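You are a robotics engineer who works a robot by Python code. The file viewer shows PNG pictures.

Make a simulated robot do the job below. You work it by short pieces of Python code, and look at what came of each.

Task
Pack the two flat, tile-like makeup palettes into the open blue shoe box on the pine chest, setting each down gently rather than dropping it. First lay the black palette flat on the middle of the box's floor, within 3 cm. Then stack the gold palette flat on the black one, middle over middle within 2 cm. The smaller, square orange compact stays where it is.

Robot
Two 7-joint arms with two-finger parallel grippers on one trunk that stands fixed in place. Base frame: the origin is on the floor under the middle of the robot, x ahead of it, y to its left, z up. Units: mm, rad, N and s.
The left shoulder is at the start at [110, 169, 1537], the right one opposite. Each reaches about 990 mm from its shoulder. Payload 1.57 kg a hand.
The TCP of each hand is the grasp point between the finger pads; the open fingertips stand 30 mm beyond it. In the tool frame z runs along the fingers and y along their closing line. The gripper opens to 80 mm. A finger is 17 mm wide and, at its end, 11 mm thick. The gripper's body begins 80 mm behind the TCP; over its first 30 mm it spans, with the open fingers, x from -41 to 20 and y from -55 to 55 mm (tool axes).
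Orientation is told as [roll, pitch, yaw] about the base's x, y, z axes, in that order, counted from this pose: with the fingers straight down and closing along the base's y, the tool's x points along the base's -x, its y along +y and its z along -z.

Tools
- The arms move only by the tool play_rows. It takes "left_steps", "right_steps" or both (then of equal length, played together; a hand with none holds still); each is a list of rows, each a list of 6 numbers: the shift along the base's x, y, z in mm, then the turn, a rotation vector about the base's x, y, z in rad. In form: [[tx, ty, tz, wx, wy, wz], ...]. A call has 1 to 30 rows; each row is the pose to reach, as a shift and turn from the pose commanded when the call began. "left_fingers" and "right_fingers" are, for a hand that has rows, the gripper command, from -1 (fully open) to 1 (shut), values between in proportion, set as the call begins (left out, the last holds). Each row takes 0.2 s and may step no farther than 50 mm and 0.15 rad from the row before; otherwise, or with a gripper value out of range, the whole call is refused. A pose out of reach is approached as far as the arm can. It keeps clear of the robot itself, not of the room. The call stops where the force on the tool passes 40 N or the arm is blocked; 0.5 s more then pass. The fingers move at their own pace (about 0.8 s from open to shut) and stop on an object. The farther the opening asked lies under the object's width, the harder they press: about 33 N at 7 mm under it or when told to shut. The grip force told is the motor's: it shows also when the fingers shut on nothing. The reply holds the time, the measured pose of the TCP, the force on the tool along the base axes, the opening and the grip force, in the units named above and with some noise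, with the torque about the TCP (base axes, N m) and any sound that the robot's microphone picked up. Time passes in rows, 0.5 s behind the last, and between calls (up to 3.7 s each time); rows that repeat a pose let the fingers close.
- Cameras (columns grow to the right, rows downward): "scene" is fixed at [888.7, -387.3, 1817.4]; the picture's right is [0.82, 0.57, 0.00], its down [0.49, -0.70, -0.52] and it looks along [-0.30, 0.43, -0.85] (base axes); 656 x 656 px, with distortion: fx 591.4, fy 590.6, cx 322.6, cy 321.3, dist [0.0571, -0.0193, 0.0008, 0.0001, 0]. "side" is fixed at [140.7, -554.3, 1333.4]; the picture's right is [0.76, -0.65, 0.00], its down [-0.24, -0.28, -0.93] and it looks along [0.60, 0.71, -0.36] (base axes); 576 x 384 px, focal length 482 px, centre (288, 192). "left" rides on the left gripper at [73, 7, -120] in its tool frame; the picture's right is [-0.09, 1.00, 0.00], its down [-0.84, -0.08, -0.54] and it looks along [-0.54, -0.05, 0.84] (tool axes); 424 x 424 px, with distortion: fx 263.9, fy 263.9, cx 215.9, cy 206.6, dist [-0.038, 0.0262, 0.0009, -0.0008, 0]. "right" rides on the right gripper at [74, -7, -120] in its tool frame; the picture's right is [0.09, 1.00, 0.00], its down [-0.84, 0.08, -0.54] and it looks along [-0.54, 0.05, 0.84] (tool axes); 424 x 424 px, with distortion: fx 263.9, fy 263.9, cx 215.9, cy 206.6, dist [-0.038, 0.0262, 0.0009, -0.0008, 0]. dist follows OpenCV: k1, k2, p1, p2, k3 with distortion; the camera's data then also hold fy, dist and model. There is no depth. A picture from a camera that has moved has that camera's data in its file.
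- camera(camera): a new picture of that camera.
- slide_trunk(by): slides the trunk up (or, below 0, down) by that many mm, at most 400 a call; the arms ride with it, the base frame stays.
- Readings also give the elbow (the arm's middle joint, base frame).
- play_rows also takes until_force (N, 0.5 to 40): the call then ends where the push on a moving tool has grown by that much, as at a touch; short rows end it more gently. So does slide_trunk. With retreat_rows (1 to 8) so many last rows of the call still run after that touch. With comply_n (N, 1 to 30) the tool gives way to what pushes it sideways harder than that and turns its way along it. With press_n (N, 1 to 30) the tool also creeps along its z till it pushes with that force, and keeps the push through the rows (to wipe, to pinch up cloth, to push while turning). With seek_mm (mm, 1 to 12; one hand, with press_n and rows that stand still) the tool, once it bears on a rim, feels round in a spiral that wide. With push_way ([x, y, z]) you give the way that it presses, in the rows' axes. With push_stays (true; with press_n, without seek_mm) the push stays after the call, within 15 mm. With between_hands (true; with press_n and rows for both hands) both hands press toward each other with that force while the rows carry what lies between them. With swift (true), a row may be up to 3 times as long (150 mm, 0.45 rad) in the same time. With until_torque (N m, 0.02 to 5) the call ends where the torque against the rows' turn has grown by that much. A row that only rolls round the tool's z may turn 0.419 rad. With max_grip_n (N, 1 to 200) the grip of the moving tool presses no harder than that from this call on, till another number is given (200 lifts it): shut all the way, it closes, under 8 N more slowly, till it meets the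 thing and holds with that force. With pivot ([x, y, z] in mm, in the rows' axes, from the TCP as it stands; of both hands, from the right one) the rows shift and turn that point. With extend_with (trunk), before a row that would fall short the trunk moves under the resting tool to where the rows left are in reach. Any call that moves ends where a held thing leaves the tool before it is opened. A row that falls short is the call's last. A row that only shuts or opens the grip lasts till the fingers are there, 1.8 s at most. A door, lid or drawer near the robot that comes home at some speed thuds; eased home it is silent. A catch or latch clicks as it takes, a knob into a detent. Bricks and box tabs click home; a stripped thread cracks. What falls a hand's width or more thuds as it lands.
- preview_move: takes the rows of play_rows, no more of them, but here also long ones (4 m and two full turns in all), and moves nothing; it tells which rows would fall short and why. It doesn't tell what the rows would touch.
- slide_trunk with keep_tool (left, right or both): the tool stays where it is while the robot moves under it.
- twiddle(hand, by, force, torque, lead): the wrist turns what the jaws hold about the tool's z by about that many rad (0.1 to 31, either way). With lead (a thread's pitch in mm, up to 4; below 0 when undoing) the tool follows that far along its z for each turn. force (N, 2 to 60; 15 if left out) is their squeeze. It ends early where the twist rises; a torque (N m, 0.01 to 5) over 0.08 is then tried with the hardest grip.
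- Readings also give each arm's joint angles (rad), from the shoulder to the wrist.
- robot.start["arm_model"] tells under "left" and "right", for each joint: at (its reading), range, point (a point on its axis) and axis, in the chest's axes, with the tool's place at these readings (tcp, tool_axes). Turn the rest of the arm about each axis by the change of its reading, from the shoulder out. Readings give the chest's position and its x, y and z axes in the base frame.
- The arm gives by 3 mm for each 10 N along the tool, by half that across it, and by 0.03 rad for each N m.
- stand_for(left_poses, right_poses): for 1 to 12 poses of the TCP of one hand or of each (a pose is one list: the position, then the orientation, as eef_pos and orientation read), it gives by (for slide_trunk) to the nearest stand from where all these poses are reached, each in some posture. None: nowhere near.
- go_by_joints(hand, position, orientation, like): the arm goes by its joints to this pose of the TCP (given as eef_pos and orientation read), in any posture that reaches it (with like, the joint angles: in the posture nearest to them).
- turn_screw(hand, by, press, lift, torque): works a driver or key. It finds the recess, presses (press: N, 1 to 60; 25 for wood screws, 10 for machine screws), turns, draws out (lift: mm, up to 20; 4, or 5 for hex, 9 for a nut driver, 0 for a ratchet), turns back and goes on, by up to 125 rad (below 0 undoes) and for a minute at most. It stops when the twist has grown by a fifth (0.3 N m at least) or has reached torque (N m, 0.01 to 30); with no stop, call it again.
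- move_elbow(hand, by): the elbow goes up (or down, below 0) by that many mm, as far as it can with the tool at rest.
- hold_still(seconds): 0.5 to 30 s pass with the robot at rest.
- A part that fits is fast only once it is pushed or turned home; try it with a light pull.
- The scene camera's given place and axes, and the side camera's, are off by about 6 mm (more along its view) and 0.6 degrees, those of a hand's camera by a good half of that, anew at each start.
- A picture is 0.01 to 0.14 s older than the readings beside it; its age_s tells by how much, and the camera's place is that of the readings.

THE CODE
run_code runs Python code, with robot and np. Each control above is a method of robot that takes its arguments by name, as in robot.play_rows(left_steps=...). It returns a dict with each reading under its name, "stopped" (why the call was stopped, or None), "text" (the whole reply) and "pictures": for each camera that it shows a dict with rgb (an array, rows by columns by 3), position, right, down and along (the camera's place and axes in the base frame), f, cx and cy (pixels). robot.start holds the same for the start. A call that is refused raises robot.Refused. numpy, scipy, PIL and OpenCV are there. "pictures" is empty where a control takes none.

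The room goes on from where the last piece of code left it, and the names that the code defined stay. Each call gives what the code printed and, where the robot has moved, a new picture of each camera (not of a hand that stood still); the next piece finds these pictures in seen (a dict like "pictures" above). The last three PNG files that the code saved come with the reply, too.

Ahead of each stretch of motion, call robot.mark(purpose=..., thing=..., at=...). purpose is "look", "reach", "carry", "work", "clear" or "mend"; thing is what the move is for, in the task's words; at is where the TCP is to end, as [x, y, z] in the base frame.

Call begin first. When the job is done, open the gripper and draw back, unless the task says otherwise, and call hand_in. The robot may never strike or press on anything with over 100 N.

Request:
begin()

```text
The code runs in /workdir/runs/start0.
clock: 0.0
left_eef_pos: [612.3, 365.2, 1270.2]
left_orientation: [0.001, 0.0, 0.0]
left_ft_force: [-0.4, 0.5, -0.8]
left_torque: [0.0, -0.02, 0.03]
left_width: 79.8
left_grip_force: 0.2
left_joint angles: [1.265, 0.651, -0.55, 0.079, 0.382, -0.679, -0.017]
left_elbow: [417.3, 361.7, 1495.9]
right_eef_pos: [660.4, -268.6, 1185.8]
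right_orientation: [0.0, 0.003, -0.002]
right_ft_force: [0.3, 0.2, 0.1]
right_torque: [0.01, -0.01, 0.02]
right_width: 80.0
right_grip_force: 0.0
right_joint angles: [0.993, 0.546, -0.538, 0.089, 0.066, -0.653, 0.108]
right_elbow: [462.7, -289.4, 1424.6]
trunk travel left (down, up): [-851.0, 39.0]
chest position: [4.3, 1.2, 1451.5]
chest axes: [[1.0, -0.0002, -0.0031], [0.0002, 1.0, -0.0003], [0.0031, 0.0003, 1.0]]
at 0 s; pictures: scene, right, left, side
```

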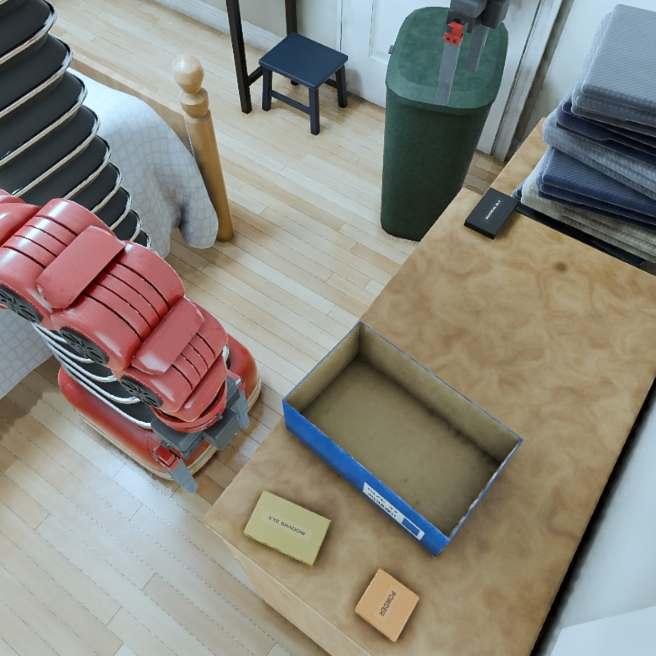

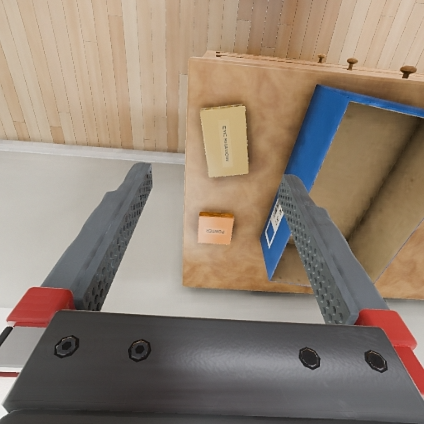

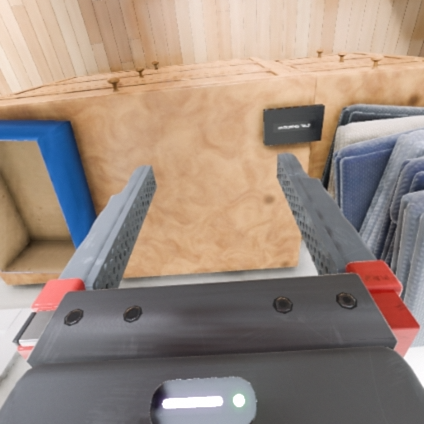

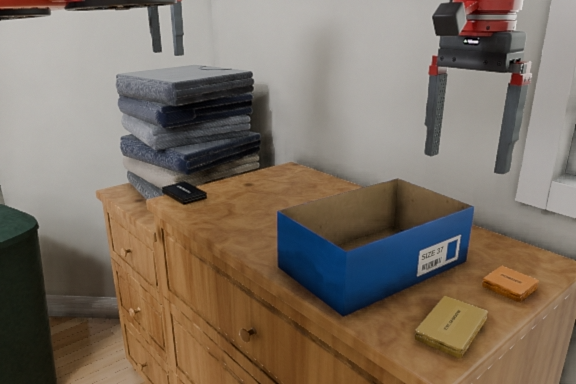

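```python
import cv2, PIL.Image as Image
S=robot.start
print(S.keys())
for k,p in S['pictures'].items():
    print(k,{a:(b if a!='rgb' else b.shape) for a,b in p.items()})
print(S['arm_model'])
def crop(p,x0,y0,x1,y1,s,name):
    im=p['rgb'][y0:y1,x0:x1]
    im=cv2.resize(im,None,fx=s,fy=s,interpolation=cv2.INTER_CUBIC)
    Image.fromarray(im).save(name)
P=S['pictures']
crop(P['scene'],440,170,540,260,9,'a.png')
crop(P['scene'],230,470,440,650,5,'b.png')
crop(P['scene'],270,300,540,570,4,'c.png')
```

```text
dict_keys(['stopped', 'text', 'clock', 'left_eef_pos', 'left_orientation', 'left_ft_force', 'left_torque', 'left_width', 'left_grip_force', 'left_joint angles', 'left_elbow', 'right_eef_pos', 'right_orientation', 'right_ft_force', 'right_torque', 'right_width', 'right_grip_force', 'right_joint angles', 'right_elbow', 'trunk travel left (down, up)', 'chest position', 'chest axes', 'pictures', 'arm_model'])
scene {'position': array([ 888.7, -387.3, 1817.4]), 'right': array([0.8195, 0.573 , 0.    ]), 'down': array([ 0.4883, -0.6984, -0.5233]), 'along': array([-0.2999,  0.4288, -0.8522]), 'f': 591.4, 'cx': 322.6, 'cy': 321.3, 'fy': 590.6, 'dist': array([ 0.0571, -0.0193,  0.0008,  0.0001,  0.    ]), 'model': 'radial', 'age_s': 0.091, 'rgb': (656, 656, 3)}
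right {'position': array([ 585.4, -275. , 1304.5]), 'right': array([-9.080e-02,  9.959e-01, -3.000e-04]), 'down': array([0.8374, 0.0765, 0.5412]), 'along': array([ 0.5389,  0.049 , -0.8409]), 'f': 263.9, 'cx': 215.9, 'cy': 206.6, 'fy': 263.9, 'dist': array([-0.038 ,  0.0262,  0.0009, -0.0008,  0.    ]), 'model': 'radial', 'age_s': 0.027, 'rgb': (424, 424, 3)}
left {'position': array([ 541.2,  370.9, 1389.9]), 'right': array([ 0.0926,  0.9957, -0.0015]), 'down': array([ 0.8372, -0.0771,  0.5416]), 'along': array([ 0.5391, -0.0514, -0.8406]), 'f': 263.9, 'cx': 215.9, 'cy': 206.6, 'fy': 263.9, 'dist': array([-0.038 ,  0.0262,  0.0009, -0.0008,  0.    ]), 'model': 'radial', 'age_s': 0.041, 'rgb': (424, 424, 3)}
side {'position': array([ 140.7, -554.3, 1333.4]), 'right': array([ 0.7615, -0.6482,  0.    ]), 'down': array([-0.2361, -0.2773, -0.9313]), 'along': array([ 0.6037,  0.7092, -0.3642]), 'f': 481.6, 'cx': 288.0, 'cy': 192.0, 'age_s': 0.064, 'rgb': (384, 576, 3)}
{'left': {'at': [1.26536, 0.65136, -0.55013, 0.07906, 0.38275, -0.67823, -0.01745], 'range': [[-2.46091, 2.46091], [-0.41888, 0.64577], [-0.62832, 0.62832], [-0.29671, 0.64577], [-2.86234, 2.86234], [-0.68068, 0.68068], [-3.00197, 3.00197]], 'point': [[105.2, 169.0, 85.9], [132.8, 255.3, -60.0], [191.1, 340.5, -19.9], [410.4, 361.1, 44.6], [461.7, 362.0, 70.6], [603.0, 364.4, 38.7], [603.4, 364.4, -21.3]], 'axis': [[-0.0031, -0.0003, 1.0], [2.8612, -0.902, 0.0088], [-0.2307, -0.7138, 1.854], [0.7394, -3.6985, -1.332], [-0.8917, -0.0154, -0.4523], [0.0515, -2.9996, 0.0003], [-0.0056, 0.0, 1.0]], 'slides': [False, False, False, False, False, False, False], 'tcp': [604.2, 364.4, -176.3], 'tool_axes': [[-1.0, 0.0002, -0.0056], [0.0002, 1.0, 0.0], [0.0056, 0.0, -1.0]]}, 'right': {'at': [0.99274, 0.54699, -0.53756, 0.08884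, 0.06685, -0.65223, 0.10873], 'range': [[-2.46091, 2.46091], [-0.41888, 0.64577], [-0.62832, 0.62832], [-0.29671, 0.64577], [-2.86234, 2.86234], [-0.68068, 0.68068], [-3.00197, 3.00197]], 'point': [[105.2, -169.8, 85.9], [150.0, -237.7, -74.6], [233.0, -311.0, -66.9], [458.0, -290.3, -28.3], [510.9, -284.6, -6.4], [651.3, -269.5, -46.0], [651.6, -269.5, -106.0]], 'axis': [[0.0031, 0.0003, -1.0], [-2.5126, -1.6392, -0.0083], [0.0826, -0.1165, -1.9949], [0.324, -3.9793, 0.2458], [0.9193, 0.0984, 0.3811], [0.3196, -2.9829, -0.0009], [0.0052, 0.0009, -1.0]], 'slides': [False, False, False, False, False, False, False], 'tcp': [652.5, -269.4, -261.0], 'tool_axes': [[-1.0, 0.0021, -0.0052], [0.0021, 1.0, 0.0009], [0.0052, 0.0009, -1.0]]}}
at 0 s; pictures: a.png, b.png, c.png
```

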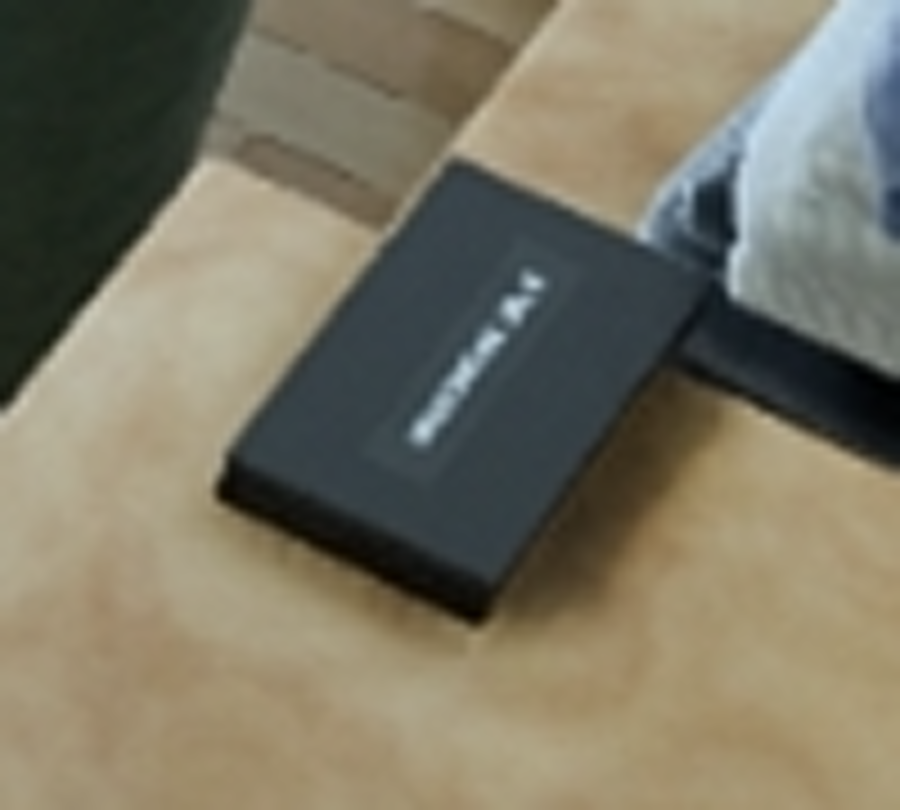

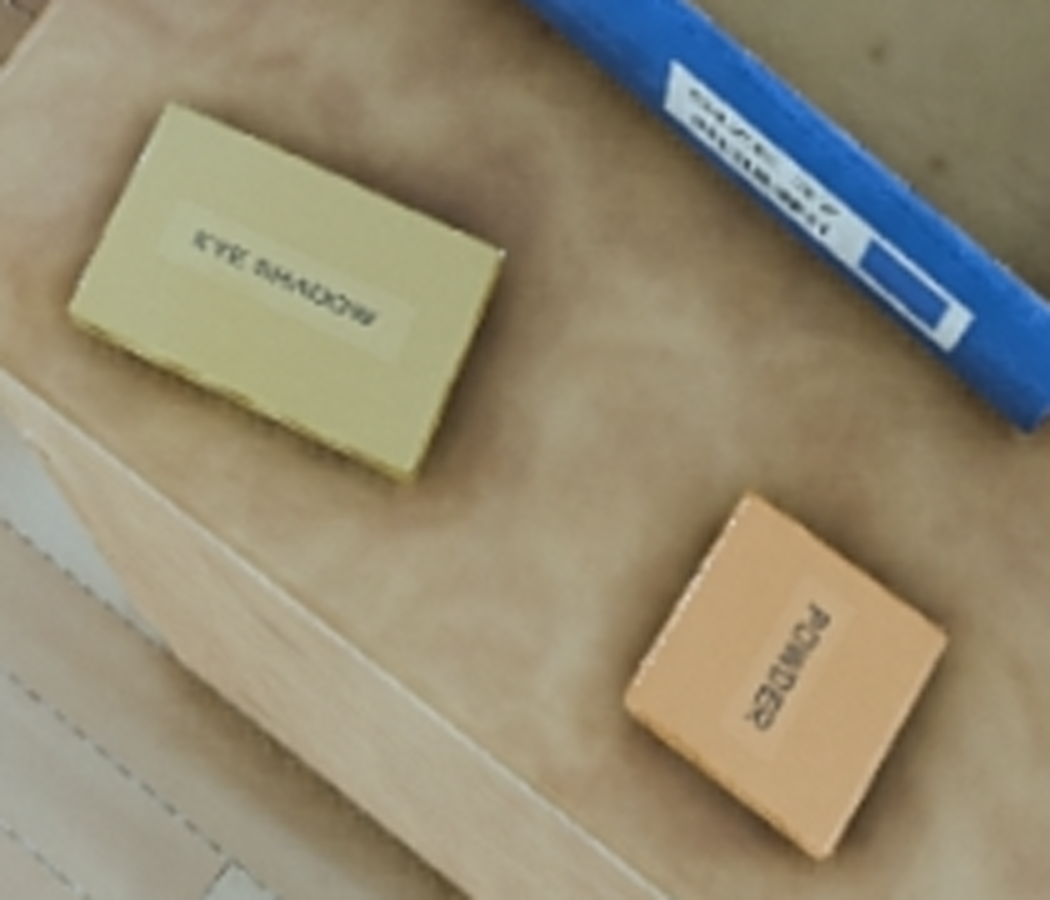

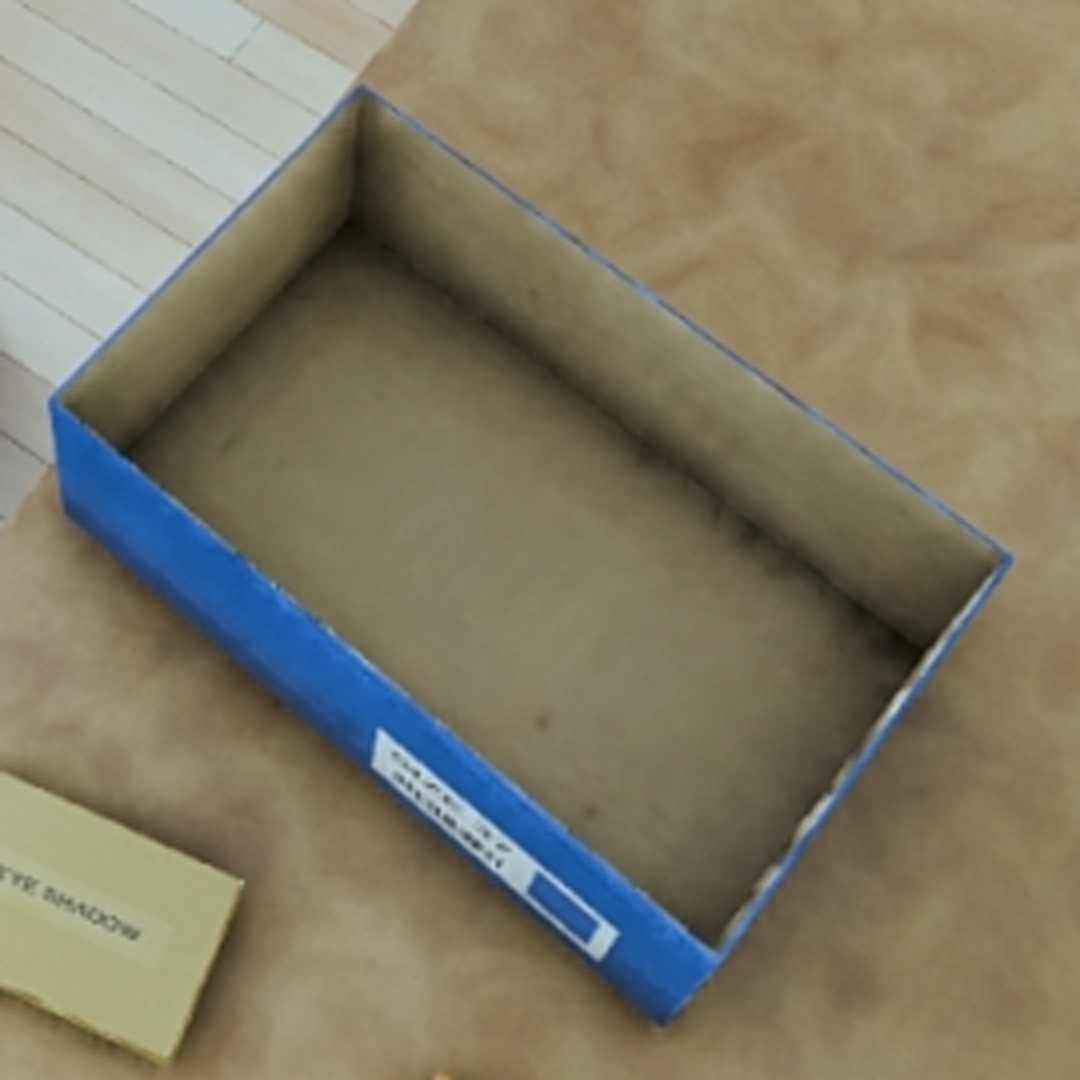

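```python
crop(P['side'],130,160,230,220,10,'a.png')
crop(P['side'],260,165,560,375,4,'b.png')
crop(P['left'],240,80,360,170,9,'c.png')
```

```text
at 0 s; pictures: a.png, b.png, c.png
```

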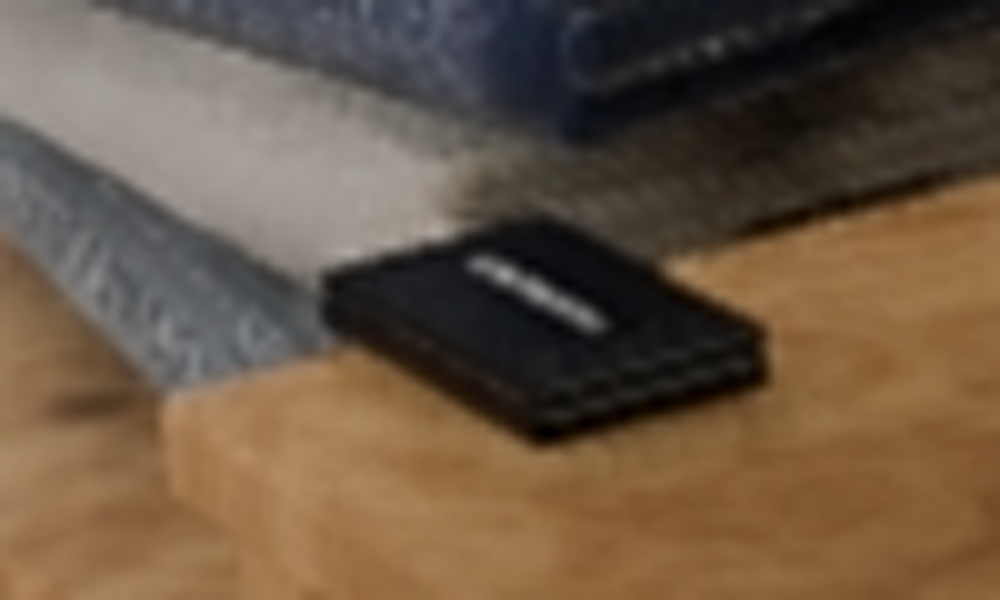

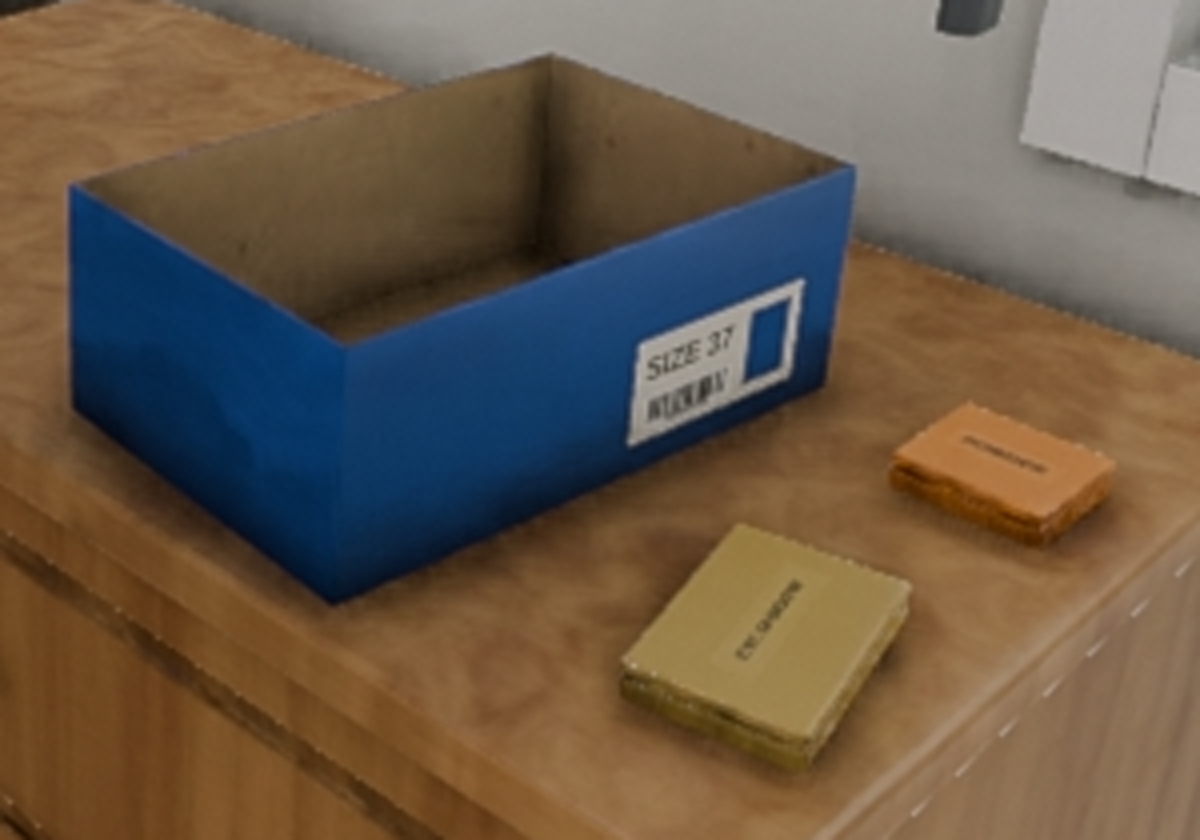

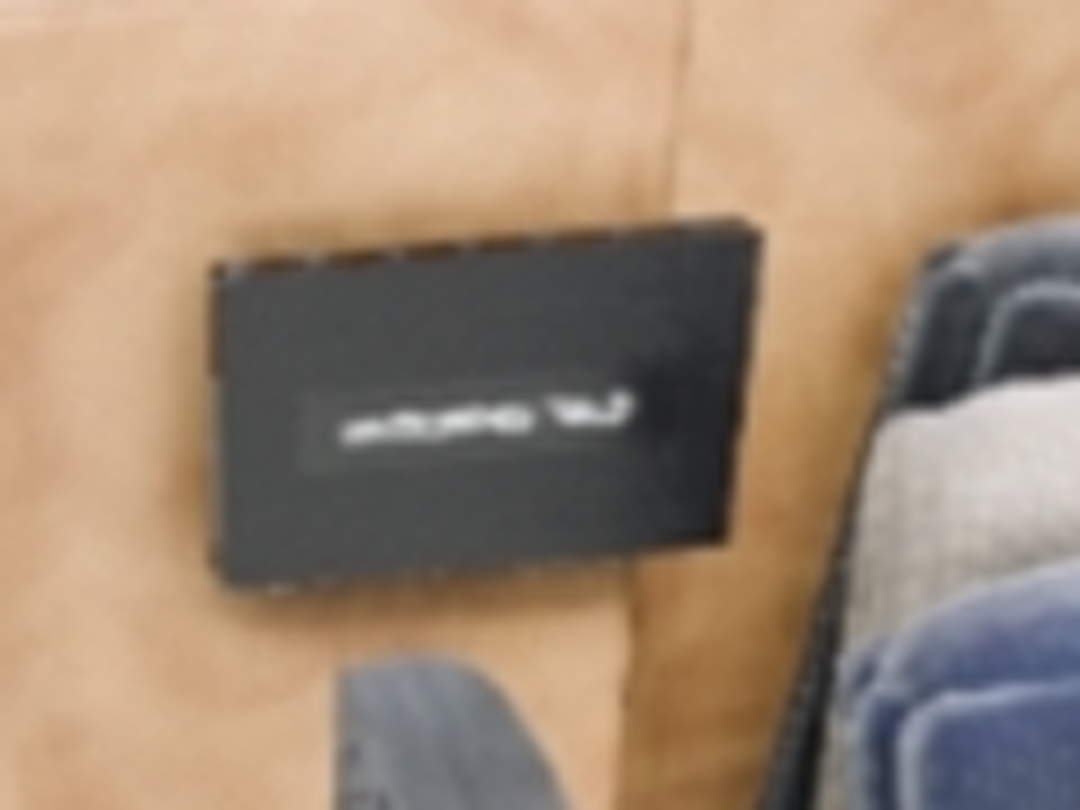

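```python
crop(P['right'],180,90,280,260,6,'a.png')
crop(P['right'],244,70,424,300,5,'b.png')
crop(P['left'],0,100,120,300,5,'c.png')
```

```text
at 0 s; pictures: a.png, b.png, c.png
```

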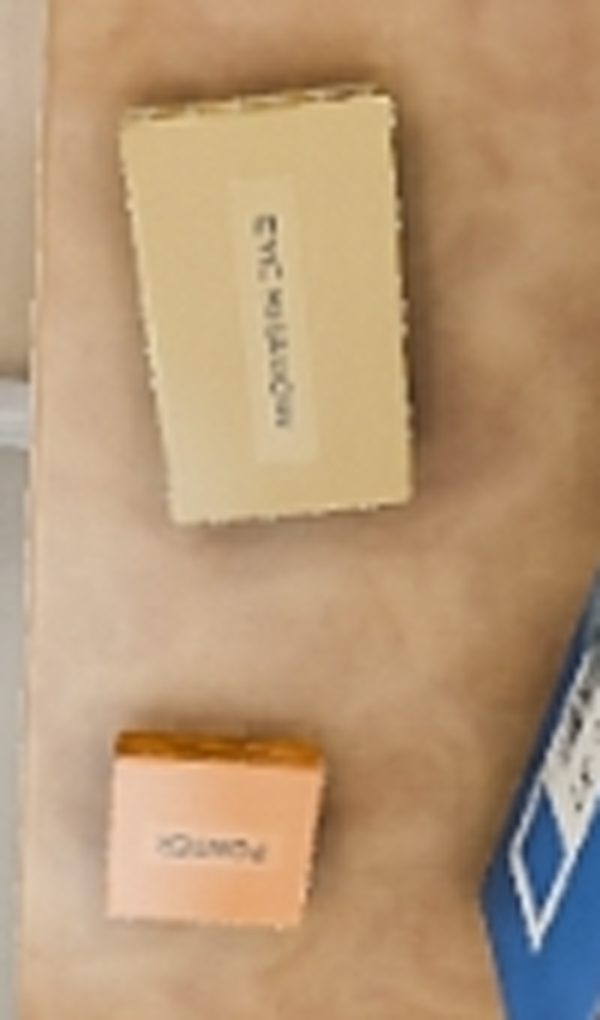

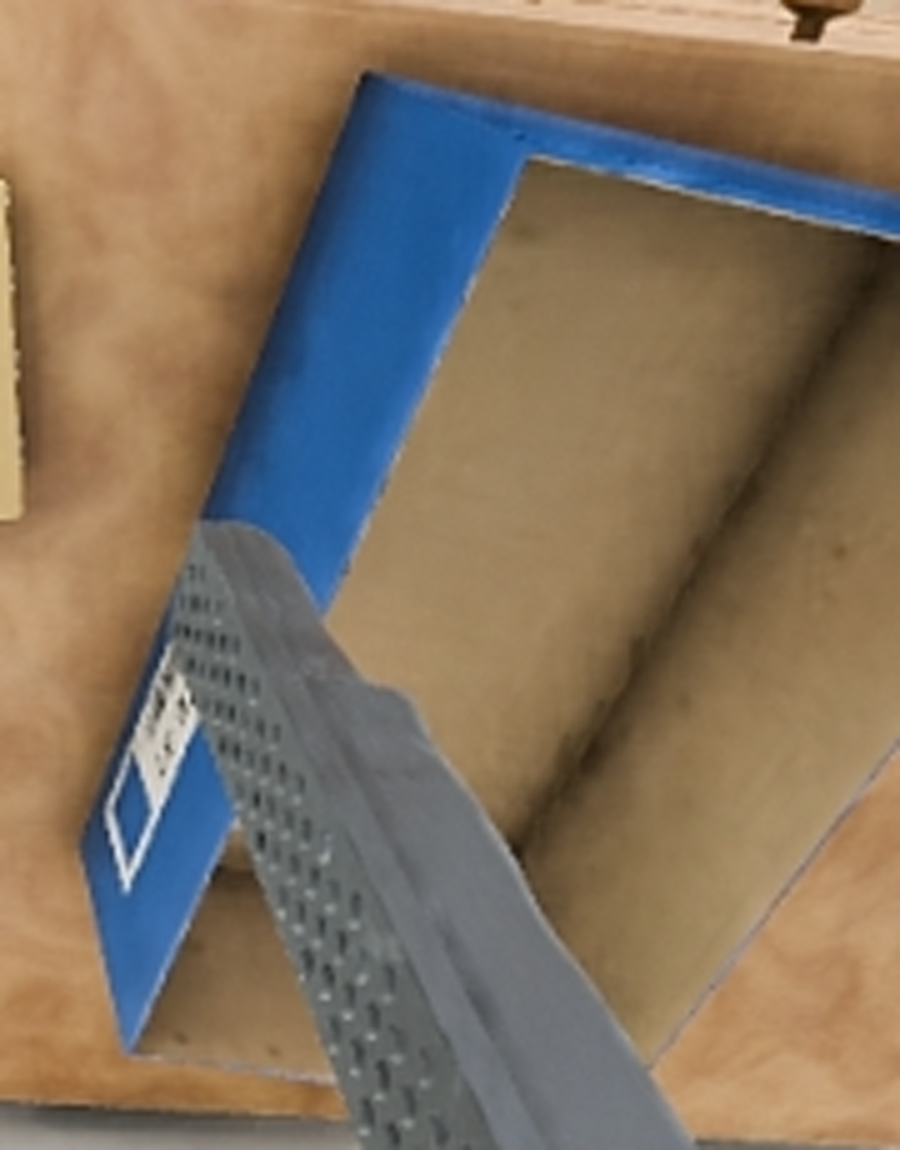

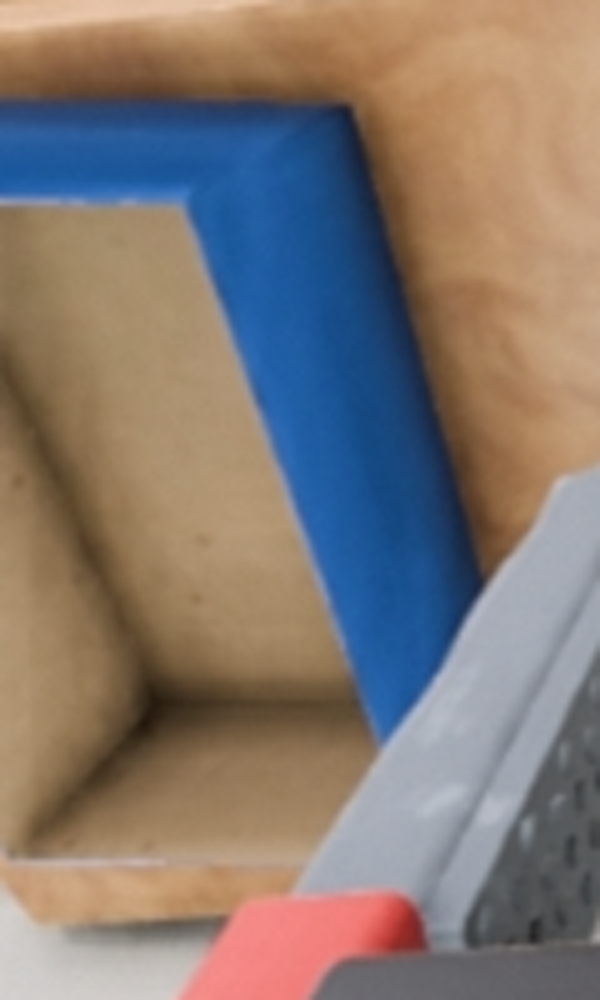

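```python
from scipy.optimize import least_squares
from scipy.spatial.transform import Rotation as Rot
np.set_printoptions(precision=1,suppress=True,linewidth=150)
def K(p): return np.array([[p['f'],0,p['cx']],[0,p.get('fy',p['f']),p['cy']],[0,0,1.]])
def Rm(p):
    R=np.array([p['right'],p['down'],p['along']],float)
    u,s,vt=np.linalg.svd(R); return u@vt
def proj(p,X,d=np.zeros(6)):
    R=Rm(p)@Rot.from_rotvec(d[3:]).as_matrix().T
    Xc=(np.atleast_2d(X)-(p['position']+d[:3]))@R.T
    uv,_=cv2.projectPoints(Xc.astype(float),np.zeros(3),np.zeros(3),K(p),np.array(p.get('dist',np.zeros(5)),float))
    return uv.reshape(-1,2)
def ray(p,uv,d=np.zeros(6)):
    n=cv2.undistortPoints(np.array(uv,float).reshape(1,1,2),K(p),np.array(p.get('dist',np.zeros(5)),float)).ravel()
    R=Rm(p)@Rot.from_rotvec(d[3:]).as_matrix().T
    v=R.T@np.array([n[0],n[1],1]); return p['position']+d[:3], v/np.linalg.norm(v)
def onz(p,uv,z,d=np.zeros(6)):
    o,v=ray(p,uv,d); return o+v*(z-o[2])/v[2]
def C(x0,y0,s): return lambda u,v:(x0+(u+.5)/s-.5,y0+(v+.5)/s-.5)
sa=C(440,170,9); sb=C(230,470,5); sc=C(270,300,4)
da=C(130,160,10); db=C(260,165,4); la=C(240,80,9)
ra=C(180,90,6); rb=C(244,70,5); lb=C(0,100,5)
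# names: n=near (small x), f=far ; l=left(+y), r=right
obs={
'Knl':{'scene':sa(452,156),'side':da(322,275),'left':la(762,230)},
'Kfl':{'scene':sa(720,278),'side':da(545,213),'left':la(727,545)},
'Kfr':{'scene':sa(490,584),'side':da(766,326),'left':la(225,590)},
'Knr':{'scene':sa(228,455),'side':da(540,392),'left':la(220,272)},
'Gnl':{'scene':sb(171,102),'side':db(621,660),'right':ra(391,96)},
'Gfl':{'scene':sb(505,252),'side':db(738,523),'right':ra(411,501)},
'Gfr':{'scene':sb(412,474),'side':db(912,583),'right':ra(172,525)},
'Gnr':{'scene':sb(68,312),'side':db(809,738),'right':ra(120,122)},
'Onl':{'scene':sb(749,488),'side':db(890,455),'right':ra(324,768)},
'Ofl':{'scene':sb(948,636),'side':db(970,402),'right':ra(301,927)},
'Ofr':{'scene':sb(825,857),'side':db(1116,461),'right':ra(107,917)},
'Onr':{'scene':sb(624,699),'side':db(1043,518),'right':ra(114,755)},
'Bnl':{'scene':sc(362,85),'side':db(69,185),'left':lb(192,198)},
'Bfl':{'scene':sc(1014,558),'side':db(552,53)},
'Bfr':{'scene':sc(718,962),'side':db(856,166),'right':rb(128,1054),'left':lb(4,860)},
'Bnr':{'scene':sc(51,400),'side':db(346,348),'right':rb(524,152)},
'bnr':{'scene':sc(64,512),'side':db(334,604),'right':rb(364,70)},
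'bfr':{'scene':sc(664,1026),'side':db(826,386),'right':rb(80,852)},
'bnl':{'side':db(73,410),'left':lb(349,104)},
}
def tri(o,PP,D=None):
    A=np.zeros((3,3));b=np.zeros(3)
    for c,uv in o.items():
        q,v=ray(PP[c],uv,np.zeros(6) if D is None else D[c]); M=np.eye(3)-np.outer(v,v);A+=M;b+=M@q
    return np.linalg.solve(A,b)
X0={k:tri(o,P) for k,o in obs.items()}
for k,x in X0.items(): print(k,x,[ (c,(proj(P[c],x)[0]-uv).round(1).tolist()) for c,uv in obs[k].items()])
cams=['scene','side','left','right']; sig={'scene':(4,.007),'side':(4,.007),'left':(2.2,.005),'right':(2.2,.005)}
names=list(obs)
def res(z):
    D={c:z[6*i:6*i+6] for i,c in enumerate(cams)}; X=z[24:].reshape(-1,3); r=[]
    for c in cams: r+=list(D[c][:3]/sig[c][0])+list(D[c][3:]/sig[c][1])
    for k,x in zip(names,X):
        for c,uv in obs[k].items(): r+=list((proj(P[c],x,D[c])[0]-uv)/0.5)
    Xd=dict(zip(names,X))
    for g in 'KGOBb':
        zs=np.array([Xd[k][2] for k in names if k[0]==g]); r+=list((zs-zs.mean())/0.5)
    return np.array(r)
sol=least_squares(res,np.r_[np.zeros(24),np.concatenate([X0[k] for k in names])],x_scale='jac')
D={c:sol.x[6*i:6*i+6] for i,c in enumerate(cams)}; X=dict(zip(names,sol.x[24:].reshape(-1,3)))
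print(sol.cost)
for c in cams: print(c,D[c][:3],np.degrees(D[c][3:]).round(2).tolist())
for k in names: print(k,X[k])
for g in 'KGOB':
    q=[X[g+s] for s in('nl','fl','fr','nr')]
    print(g,np.mean(q,0),[round(np.linalg.norm(q[i]-q[(i+1)%4]),1) for i in range(4)],[round(np.degrees(np.arctan2(*(q[(i+1)%4]-q[i])[1::-1])),1) for i in range(4)])
```

```text
Knl [659.2 561.5 884.7] [('scene', [-0.5, 0.3]), ('side', [1.5, -0.4]), ('left', [1.5, -1.8])]
Kfl [726.4 562.1 885.3] [('scene', [-1.0, -0.3]), ('side', [1.8, -0.1]), ('left', [1.5, -1.1])]
Kfr [726.  450.3 885.8] [('scene', [0.1, -0.5]), ('side', [1.3, -0.1]), ('left', [0.4, -1.5])]
Knr [659.6 449.5 885.4] [('scene', [-0.4, -0.1]), ('side', [0.9, -0.1]), ('left', [0.6, -0.7])]
Gnl [ 665.5 -225.4  885.5] [('scene', [1.2, 0.8]), ('side', [-1.0, -1.2]), ('right', [-1.1, -1.7])]
Gfl [ 776.6 -203.1  886.3] [('scene', [1.0, 0.7]), ('side', [-0.8, -1.2]), ('right', [-0.9, -1.4])]
Gfr [ 790.1 -271.2  887.5] [('scene', [0.8, 1.4]), ('side', [-1.3, -1.4]), ('right', [-0.8, -1.4])]
Gnr [ 678.7 -293.3  885.5] [('scene', [0.9, 1.4]), ('side', [-1.8, -1.3]), ('right', [-1.1, -1.3])]
Onl [ 872.2 -216.8  887.2] [('scene', [1.0, 0.6]), ('side', [-1.0, -1.2]), ('right', [-1.1, -1.2])]
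Ofl [ 938.6 -217.4  889.1] [('scene', [1.0, 0.6]), ('side', [-1.7, -1.1]), ('right', [-1.5, -0.8])]
Ofr [ 938.5 -283.7  889.4] [('scene', [1.5, 0.6]), ('side', [-1.4, -1.3]), ('right', [-1.4, -1.3])]
Onr [ 872.5 -283.9  888.4] [('scene', [1.0, 1.0]), ('side', [-1.1, -1.2]), ('right', [-0.9, -1.2])]
Bnl [647.3  72.2 980.6] [('scene', [1.9, -0.1]), ('side', [-0.0, 0.5]), ('left', [-1.8, -1.2])]
Bfl [951.3  34.3 984.9] [('scene', [0.0, -0.4]), ('side', [0.2, 0.1])]
Bfr [ 932.8 -150.5  983.2] [('scene', [2.0, -0.2]), ('side', [-1.3, 0.6]), ('right', [-0.9, -2.0]), ('left', [-1.5, 1.6])]
Bnr [ 627.9 -118.2  984.5] [('scene', [1.2, 0.6]), ('side', [0.1, -0.9]), ('right', [-0.2, -2.5])]
bnr [ 626.6 -118.9  869.4] [('scene', [0.9, 0.5]), ('side', [-0.3, -0.8]), ('right', [-0.5, -1.4])]
bfr [ 932.7 -152.8  873. ] [('scene', [1.2, 0.8]), ('side', [-0.7, -1.6]), ('right', [-0.9, -1.8])]
bnl [648.5  70.5 865.1] [('side', [0.5, -0.3]), ('left', [0.1, -0.6])]
23.939413143836084
scene [3.7 0.3 1.7] [-0.14, -0.02, 0.12]
side [ 3.2  4.7 -6.2] [0.15, 0.09, -0.27]
left [-1.5 -0.3  4. ] [-0.01, 0.08, 0.02]
right [-0.6 -1.2 -2.7] [-0.19, 0.28, -0.17]
Knl [661.3 561.3 882.7]
Kfl [729.  562.2 882.7]
Kfr [728.4 450.  882.8]
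Knr [661.3 449.2 882.7]
Gnl [ 665.4 -226.5  881.6]
Gfl [ 777.3 -204.1  881.5]
Gfr [ 790.9 -272.1  881.7]
Gnr [ 678.5 -294.5  881.6]
Onl [ 873.7 -217.7  881.6]
Ofl [ 941.2 -218.1  881.8]
Ofr [ 941.  -284.8  881.9]
Onr [ 874.2 -284.8  881.8]
Bnl [648.2  69.6 979.7]
Bfl [955.   35.2 979.9]
Bfr [ 934.1 -152.7  980. ]
Bnr [ 628.4 -119.   980.1]
bnr [ 626.7 -120.1  865.9]
bfr [ 935.  -153.1  865.8]
bnl [647.7  67.4 865.5]
K [695.  505.6 882.7] [np.float64(67.7), np.float64(112.2), np.float64(67.1), np.float64(112.1)] [np.float64(0.8), np.float64(-90.3), np.float64(-179.3), np.float64(90.0)]
G [ 728.  -249.3  881.6] [np.float64(114.1), np.float64(69.4), np.float64(114.6), np.float64(69.2)] [np.float64(11.4), np.float64(-78.6), np.float64(-168.7), np.float64(100.9)]
O [ 907.5 -251.4  881.8] [np.float64(67.5), np.float64(66.7), np.float64(66.8), np.float64(67.2)] [np.float64(-0.4), np.float64(-90.2), np.float64(-180.0), np.float64(90.4)]
B [791.4 -41.7 979.9] [np.float64(308.7), np.float64(189.0), np.float64(307.5), np.float64(189.7)] [np.float64(-6.4), np.float64(-96.4), np.float64(173.7), np.float64(84.0)]
at 0 s; pictures: none, as the robot has not moved
```

```python
np.set_printoptions(precision=3,suppress=True,linewidth=150)
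yb=np.radians(-6.3)
LP=[[695,505,900,0,0,np.pi/2],[695,505,1000,0,0,np.pi/2],[740,250,1060,0,0,0.7],[791,-42,1050,0,0,yb],[791,-42,900,0,0,yb]]
RP=[[728,-249,900,0,0,0.198],[728,-249,1050,0,0,0.198],[791,-42,1050,0,0,yb],[791,-42,915,0,0,yb]]
print(robot.stand_for(left_poses=LP)['text'])
print(robot.stand_for(right_poses=RP)['text'])
for p in LP: print(p,robot.stand_for(left_poses=[p])['text'])
print(robot.stand_for(left_poses=LP,right_poses=RP+[RP[0]]))
crop(P['side'],90,50,290,210,5,'a.png')
crop(P['scene'],480,0,656,280,4,'b.png')
crop(P['left'],300,80,424,330,4,'c.png')
```

```text
by: None
by: None
[695, 505, 900, 0, 0, 1.5707963267948966] by: None
[695, 505, 1000, 0, 0, 1.5707963267948966] by: None
[740, 250, 1060, 0, 0, 0.7] by: None
[791, -42, 1050, 0, 0, np.float64(-0.10995574287564276)] by: None
[791, -42, 900, 0, 0, np.float64(-0.10995574287564276)] by: None
{'stopped': None, 'text': 'by: None', 'by': None, 'pictures': {}}
at 0 s; pictures: scene, side, a.png, b.png, c.png
```

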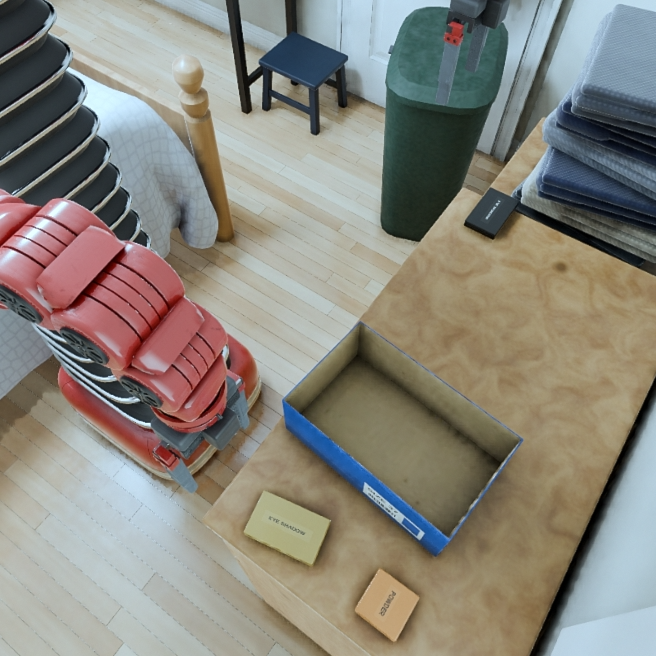

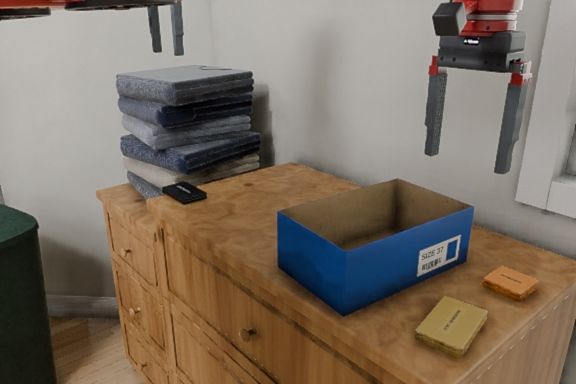

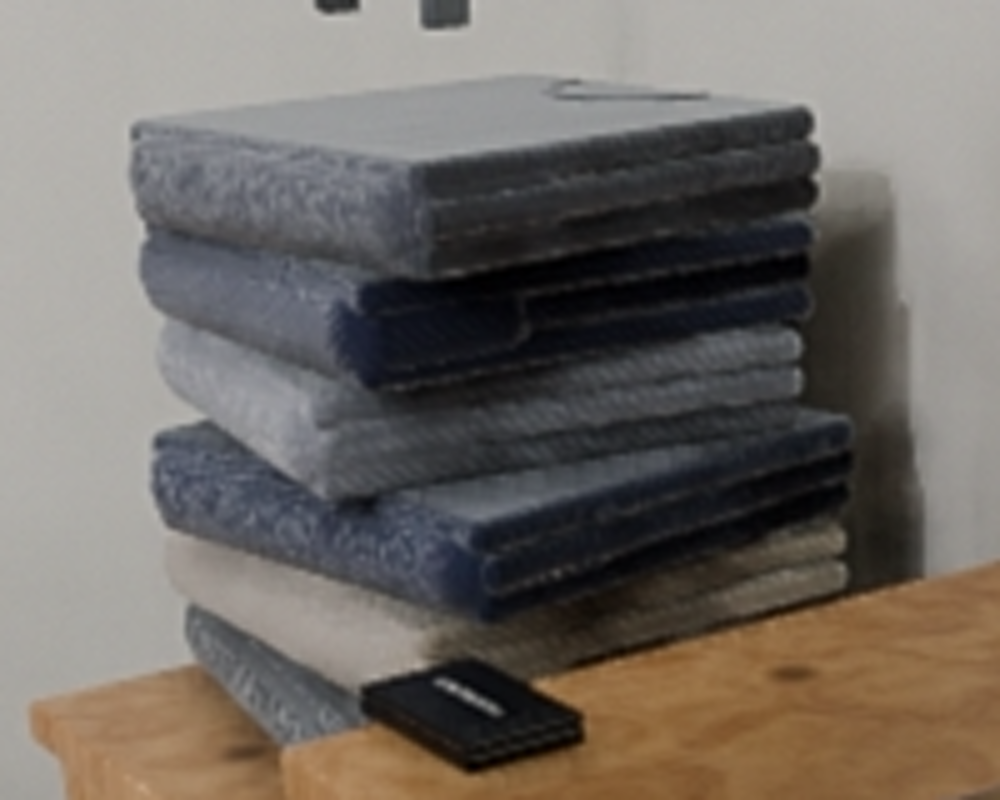

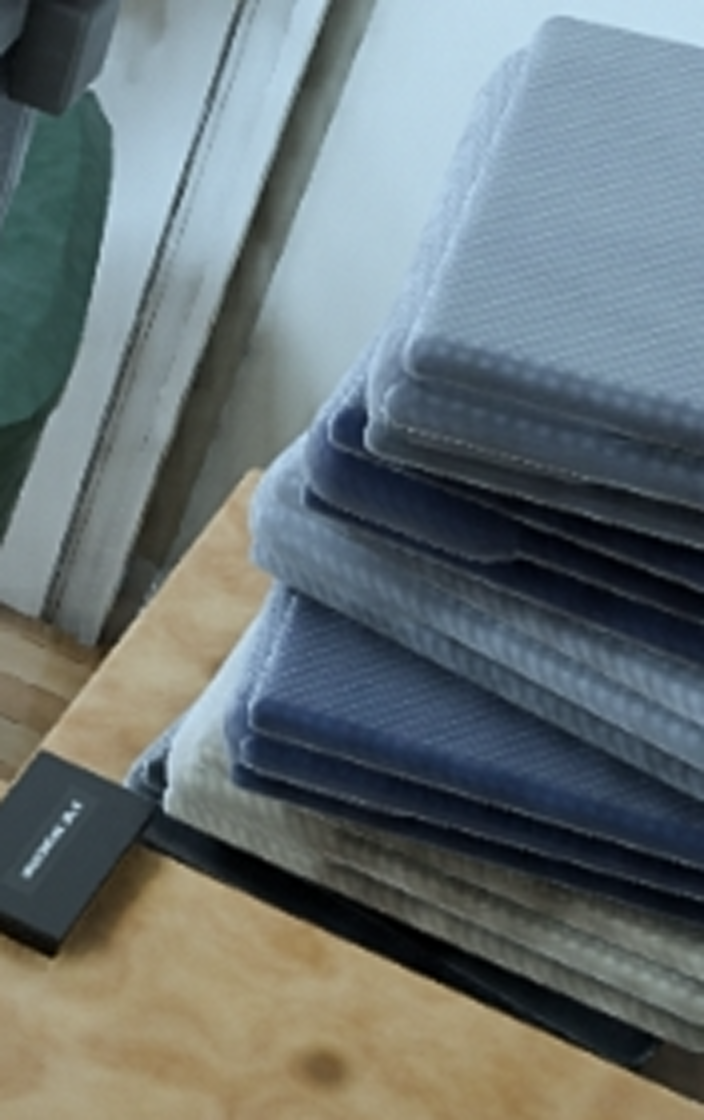

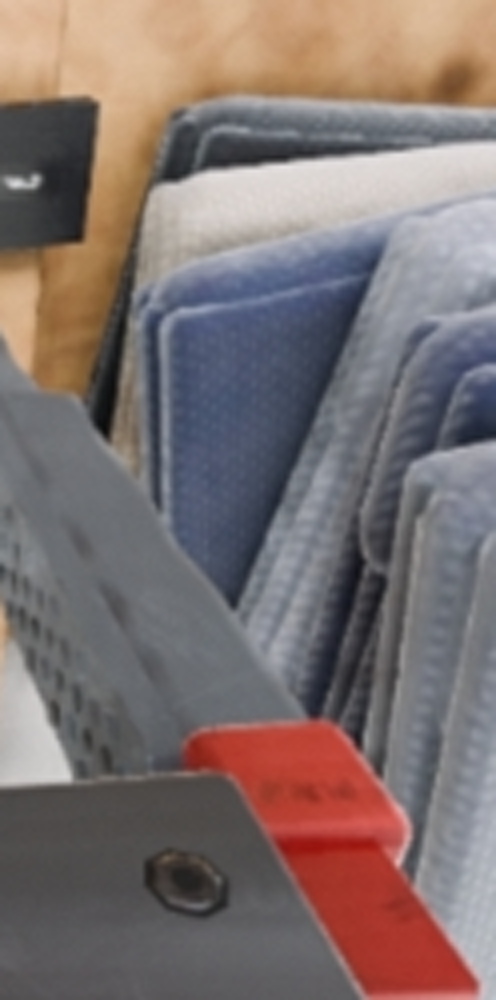

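```python
print(robot.stand_for(left_poses=[list(S['left_eef_pos'])+list(S['left_orientation'])]))
print(robot.stand_for(left_poses=[[612,365,1000,0,0,0]]))
print(robot.stand_for(right_poses=[[660,-268,1000,0,0,0]]))
print(robot.stand_for(right_poses=[[728,-249,900,0,0,0.2]]))
print(robot.preview_move(left_steps=[[83,140,-270,0,0,1.57],[83,140,-370,0,0,1.57]])['text'])
print(robot.preview_move(left_steps=[[179,-407,-220,0,0,-0.11],[179,-407,-370,0,0,-0.11]])['text'])
print(robot.preview_move(right_steps=[[68,19,-186,0,0,0.2],[68,19,-286,0,0,0.2]])['text'])
ja=C(90,50,5); jb=C(480,0,4); jc=C(300,80,4)
for n,o in {'top':{'side':ja(420,165),'scene':jb(412,345)},'navy3':{'side':ja(478,528),'scene':jb(252,708),'left':jc(165,320)},'navy5':{'side':ja(365,385),'scene':jb(305,500)},'grey4':{'side':ja(330,495),'scene':jb(255,565)},'topfar':{'side':ja(135,122),'scene':jb(548,18)}}.items():
    x=tri(o,P,D); print(n,x,[(proj(P[c],x,D[c])[0]-uv).round(1) for c,uv in o.items()])
```

```text
{'stopped': None, 'text': 'by: 0.0', 'by': 0.0, 'pictures': {}}
{'stopped': None, 'text': 'by: -100.0', 'by': -100.0, 'pictures': {}}
{'stopped': None, 'text': 'by: -100.0', 'by': -100.0, 'pictures': {}}
{'stopped': None, 'text': 'by: None', 'by': None, 'pictures': {}}
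left hand would fall short: row 1, 2 (row 1: the arm can't take that pose from this posture; short by 123.0 mm and 0.611 rad; no clear posture reaches the last pose from here; with extend_with the robot looks for a place from which the rows are in reach)
left hand would fall short: row 1, 2 (row 1: the arm can't take that pose from this posture; short by 174.0 mm and 0.035 rad; no clear posture reaches the last pose from here; with extend_with the robot looks for a place from which the rows are in reach)
right hand would fall short: row 1, 2 (row 1: the arm can't take that pose from this posture; short by 38.0 mm and 0.035 rad; no clear posture reaches the last pose from here; it does with the tool turned by [0.105, -0.506, 0.0] rad about the base axes; with extend_with the robot looks for a place from which the rows are in reach)
top [ 746.511  608.91  1137.876] [array([0.1, 0.1]), array([-0. , -0.1])]
navy3 [748.328 581.798 945.657] [array([0.2, 0.4]), array([-1.3, -0.2]), array([0.8, 1.3])]
navy5 [ 723.434  648.678 1017.026] [array([0.3, 0.3]), array([-0.1, -0.6])]
grey4 [708.493 673.453 951.867] [array([0.5, 0.4]), array([-0.1, -0.9])]
topfar [ 703.484  874.483 1137.219] [array([0.1, 0.1]), array([-0. , -0.3])]
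at 0 s; pictures: scene, side
```

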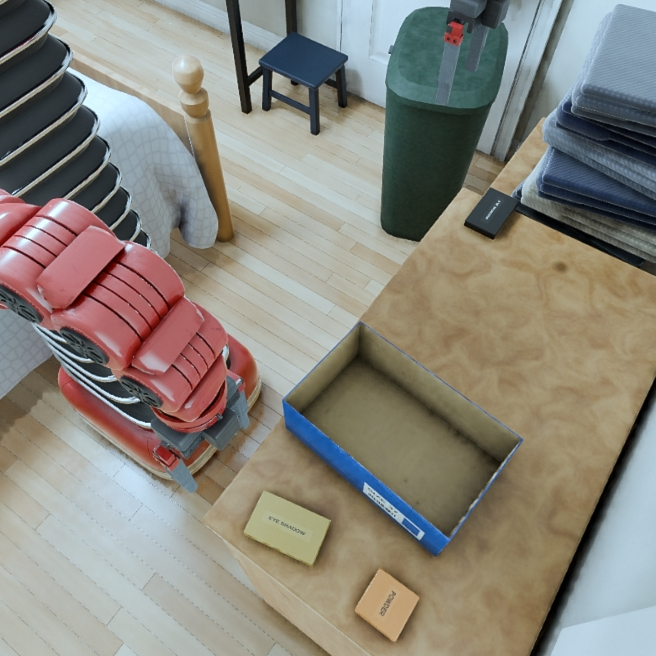

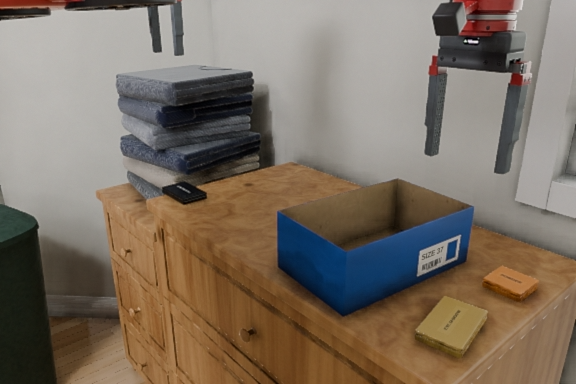

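```python
R0=np.diag([-1.,1,-1])
def Rtool(yaw,tilt,roll=0):  # tilt>0: fingers point forward (along yaw dir)
    return (Rot.from_euler('z',yaw)*Rot.from_euler('x',roll)*Rot.from_euler('y',-tilt))
def rpy(r): return [float(v) for v in r.as_euler('xyz')]
AM=S['arm_model']
def fk(h,q):
    m=AM[h]; R=np.eye(3); t=np.zeros(3); pts=[]
    for i in range(7):
        p=np.array(m['point'][i]); a=np.array(m['axis'][i])
        pts.append(R@p+t)
        Ri=Rot.from_rotvec(a*(q[i]-m['at'][i])).as_matrix()
        t=t+R@(p-Ri@p); R=R@Ri
    return R@np.array(m['tcp'])+t, R@np.array(m['tool_axes']).T, np.array(pts)
for name,h,p,yaw in [('K','left',[695,505,897],np.pi/2),('Kbox','left',[791,-42,897],yb),('G','right',[728,-249,897],0.198),('Gbox','right',[791,-42,915],yb)]:
    out=[]
    for tl in (15,20,25,30,35,40,45,50,55,60):
        r=Rtool(yaw,np.radians(tl))
        pp=np.array(p)-25*np.sin(np.radians(tl))*np.array([np.cos(yaw),np.sin(yaw),0])
        out.append((tl,robot.stand_for(**{h+'_poses':[pp.tolist()+rpy(r)]})['by']))
    print(name,out)
```

```text
K [(15, None), (20, None), (25, None), (30, -300.0), (35, -400.0), (40, -400.0), (45, -400.0), (50, -400.0), (55, -400.0), (60, -400.0)]
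Kbox [(15, None), (20, -300.0), (25, -400.0), (30, -300.0), (35, -300.0), (40, -300.0), (45, -200.0), (50, -200.0), (55, -200.0), (60, -200.0)]
G [(15, -200.0), (20, -200.0), (25, -200.0), (30, -100.0), (35, -100.0), (40, -100.0), (45, -100.0), (50, -100.0), (55, -100.0), (60, -100.0)]
Gbox [(15, None), (20, -400.0), (25, -300.0), (30, -300.0), (35, -200.0), (40, -200.0), (45, -200.0), (50, -200.0), (55, -200.0), (60, -200.0)]
at 0 s; pictures: scene, side
```

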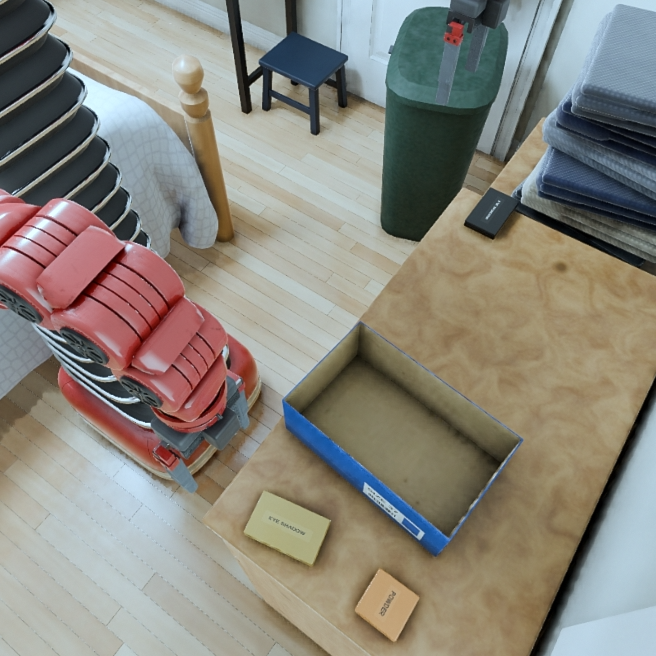

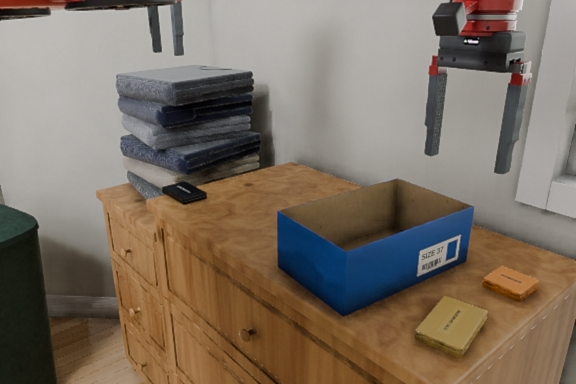

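```python
crop(P['side'],410,0,560,180,6,'a.png')
crop(P['scene'],110,330,270,510,6,'b.png')
Rr=Rot.from_euler('xyz',S['right_orientation']).as_matrix()@R0; pr=np.array(S['right_eef_pos'])
for t in ([74,-7,-120],[0,45,30],[0,-45,30],[20,-55,-80],[-41,-55,-80],[20,55,-80],[0,0,-155]):
    x=pr+Rr@np.array(t); print(t,((proj(P['side'],x,D['side'])[0]-[410,0]+.5)*6).round(),((proj(P['scene'],x,D['scene'])[0]-[110,330]+.5)*6).round())
```

```text
[74, -7, -120] [237. 165.] [132. 198.]
[0, 45, 30] [128. 903.] [799. 546.]
[0, -45, 30] [ 540. 1005.] [491. 919.]
[20, -55, -80] [643. 418.] [228. 702.]
[-41, -55, -80] [802. 390.] [514. 918.]
[20, 55, -80] [ 84. 365.] [675. 203.]
[0, 0, -155] [460. -58.] [464. 310.]
at 0 s; pictures: a.png, b.png
```

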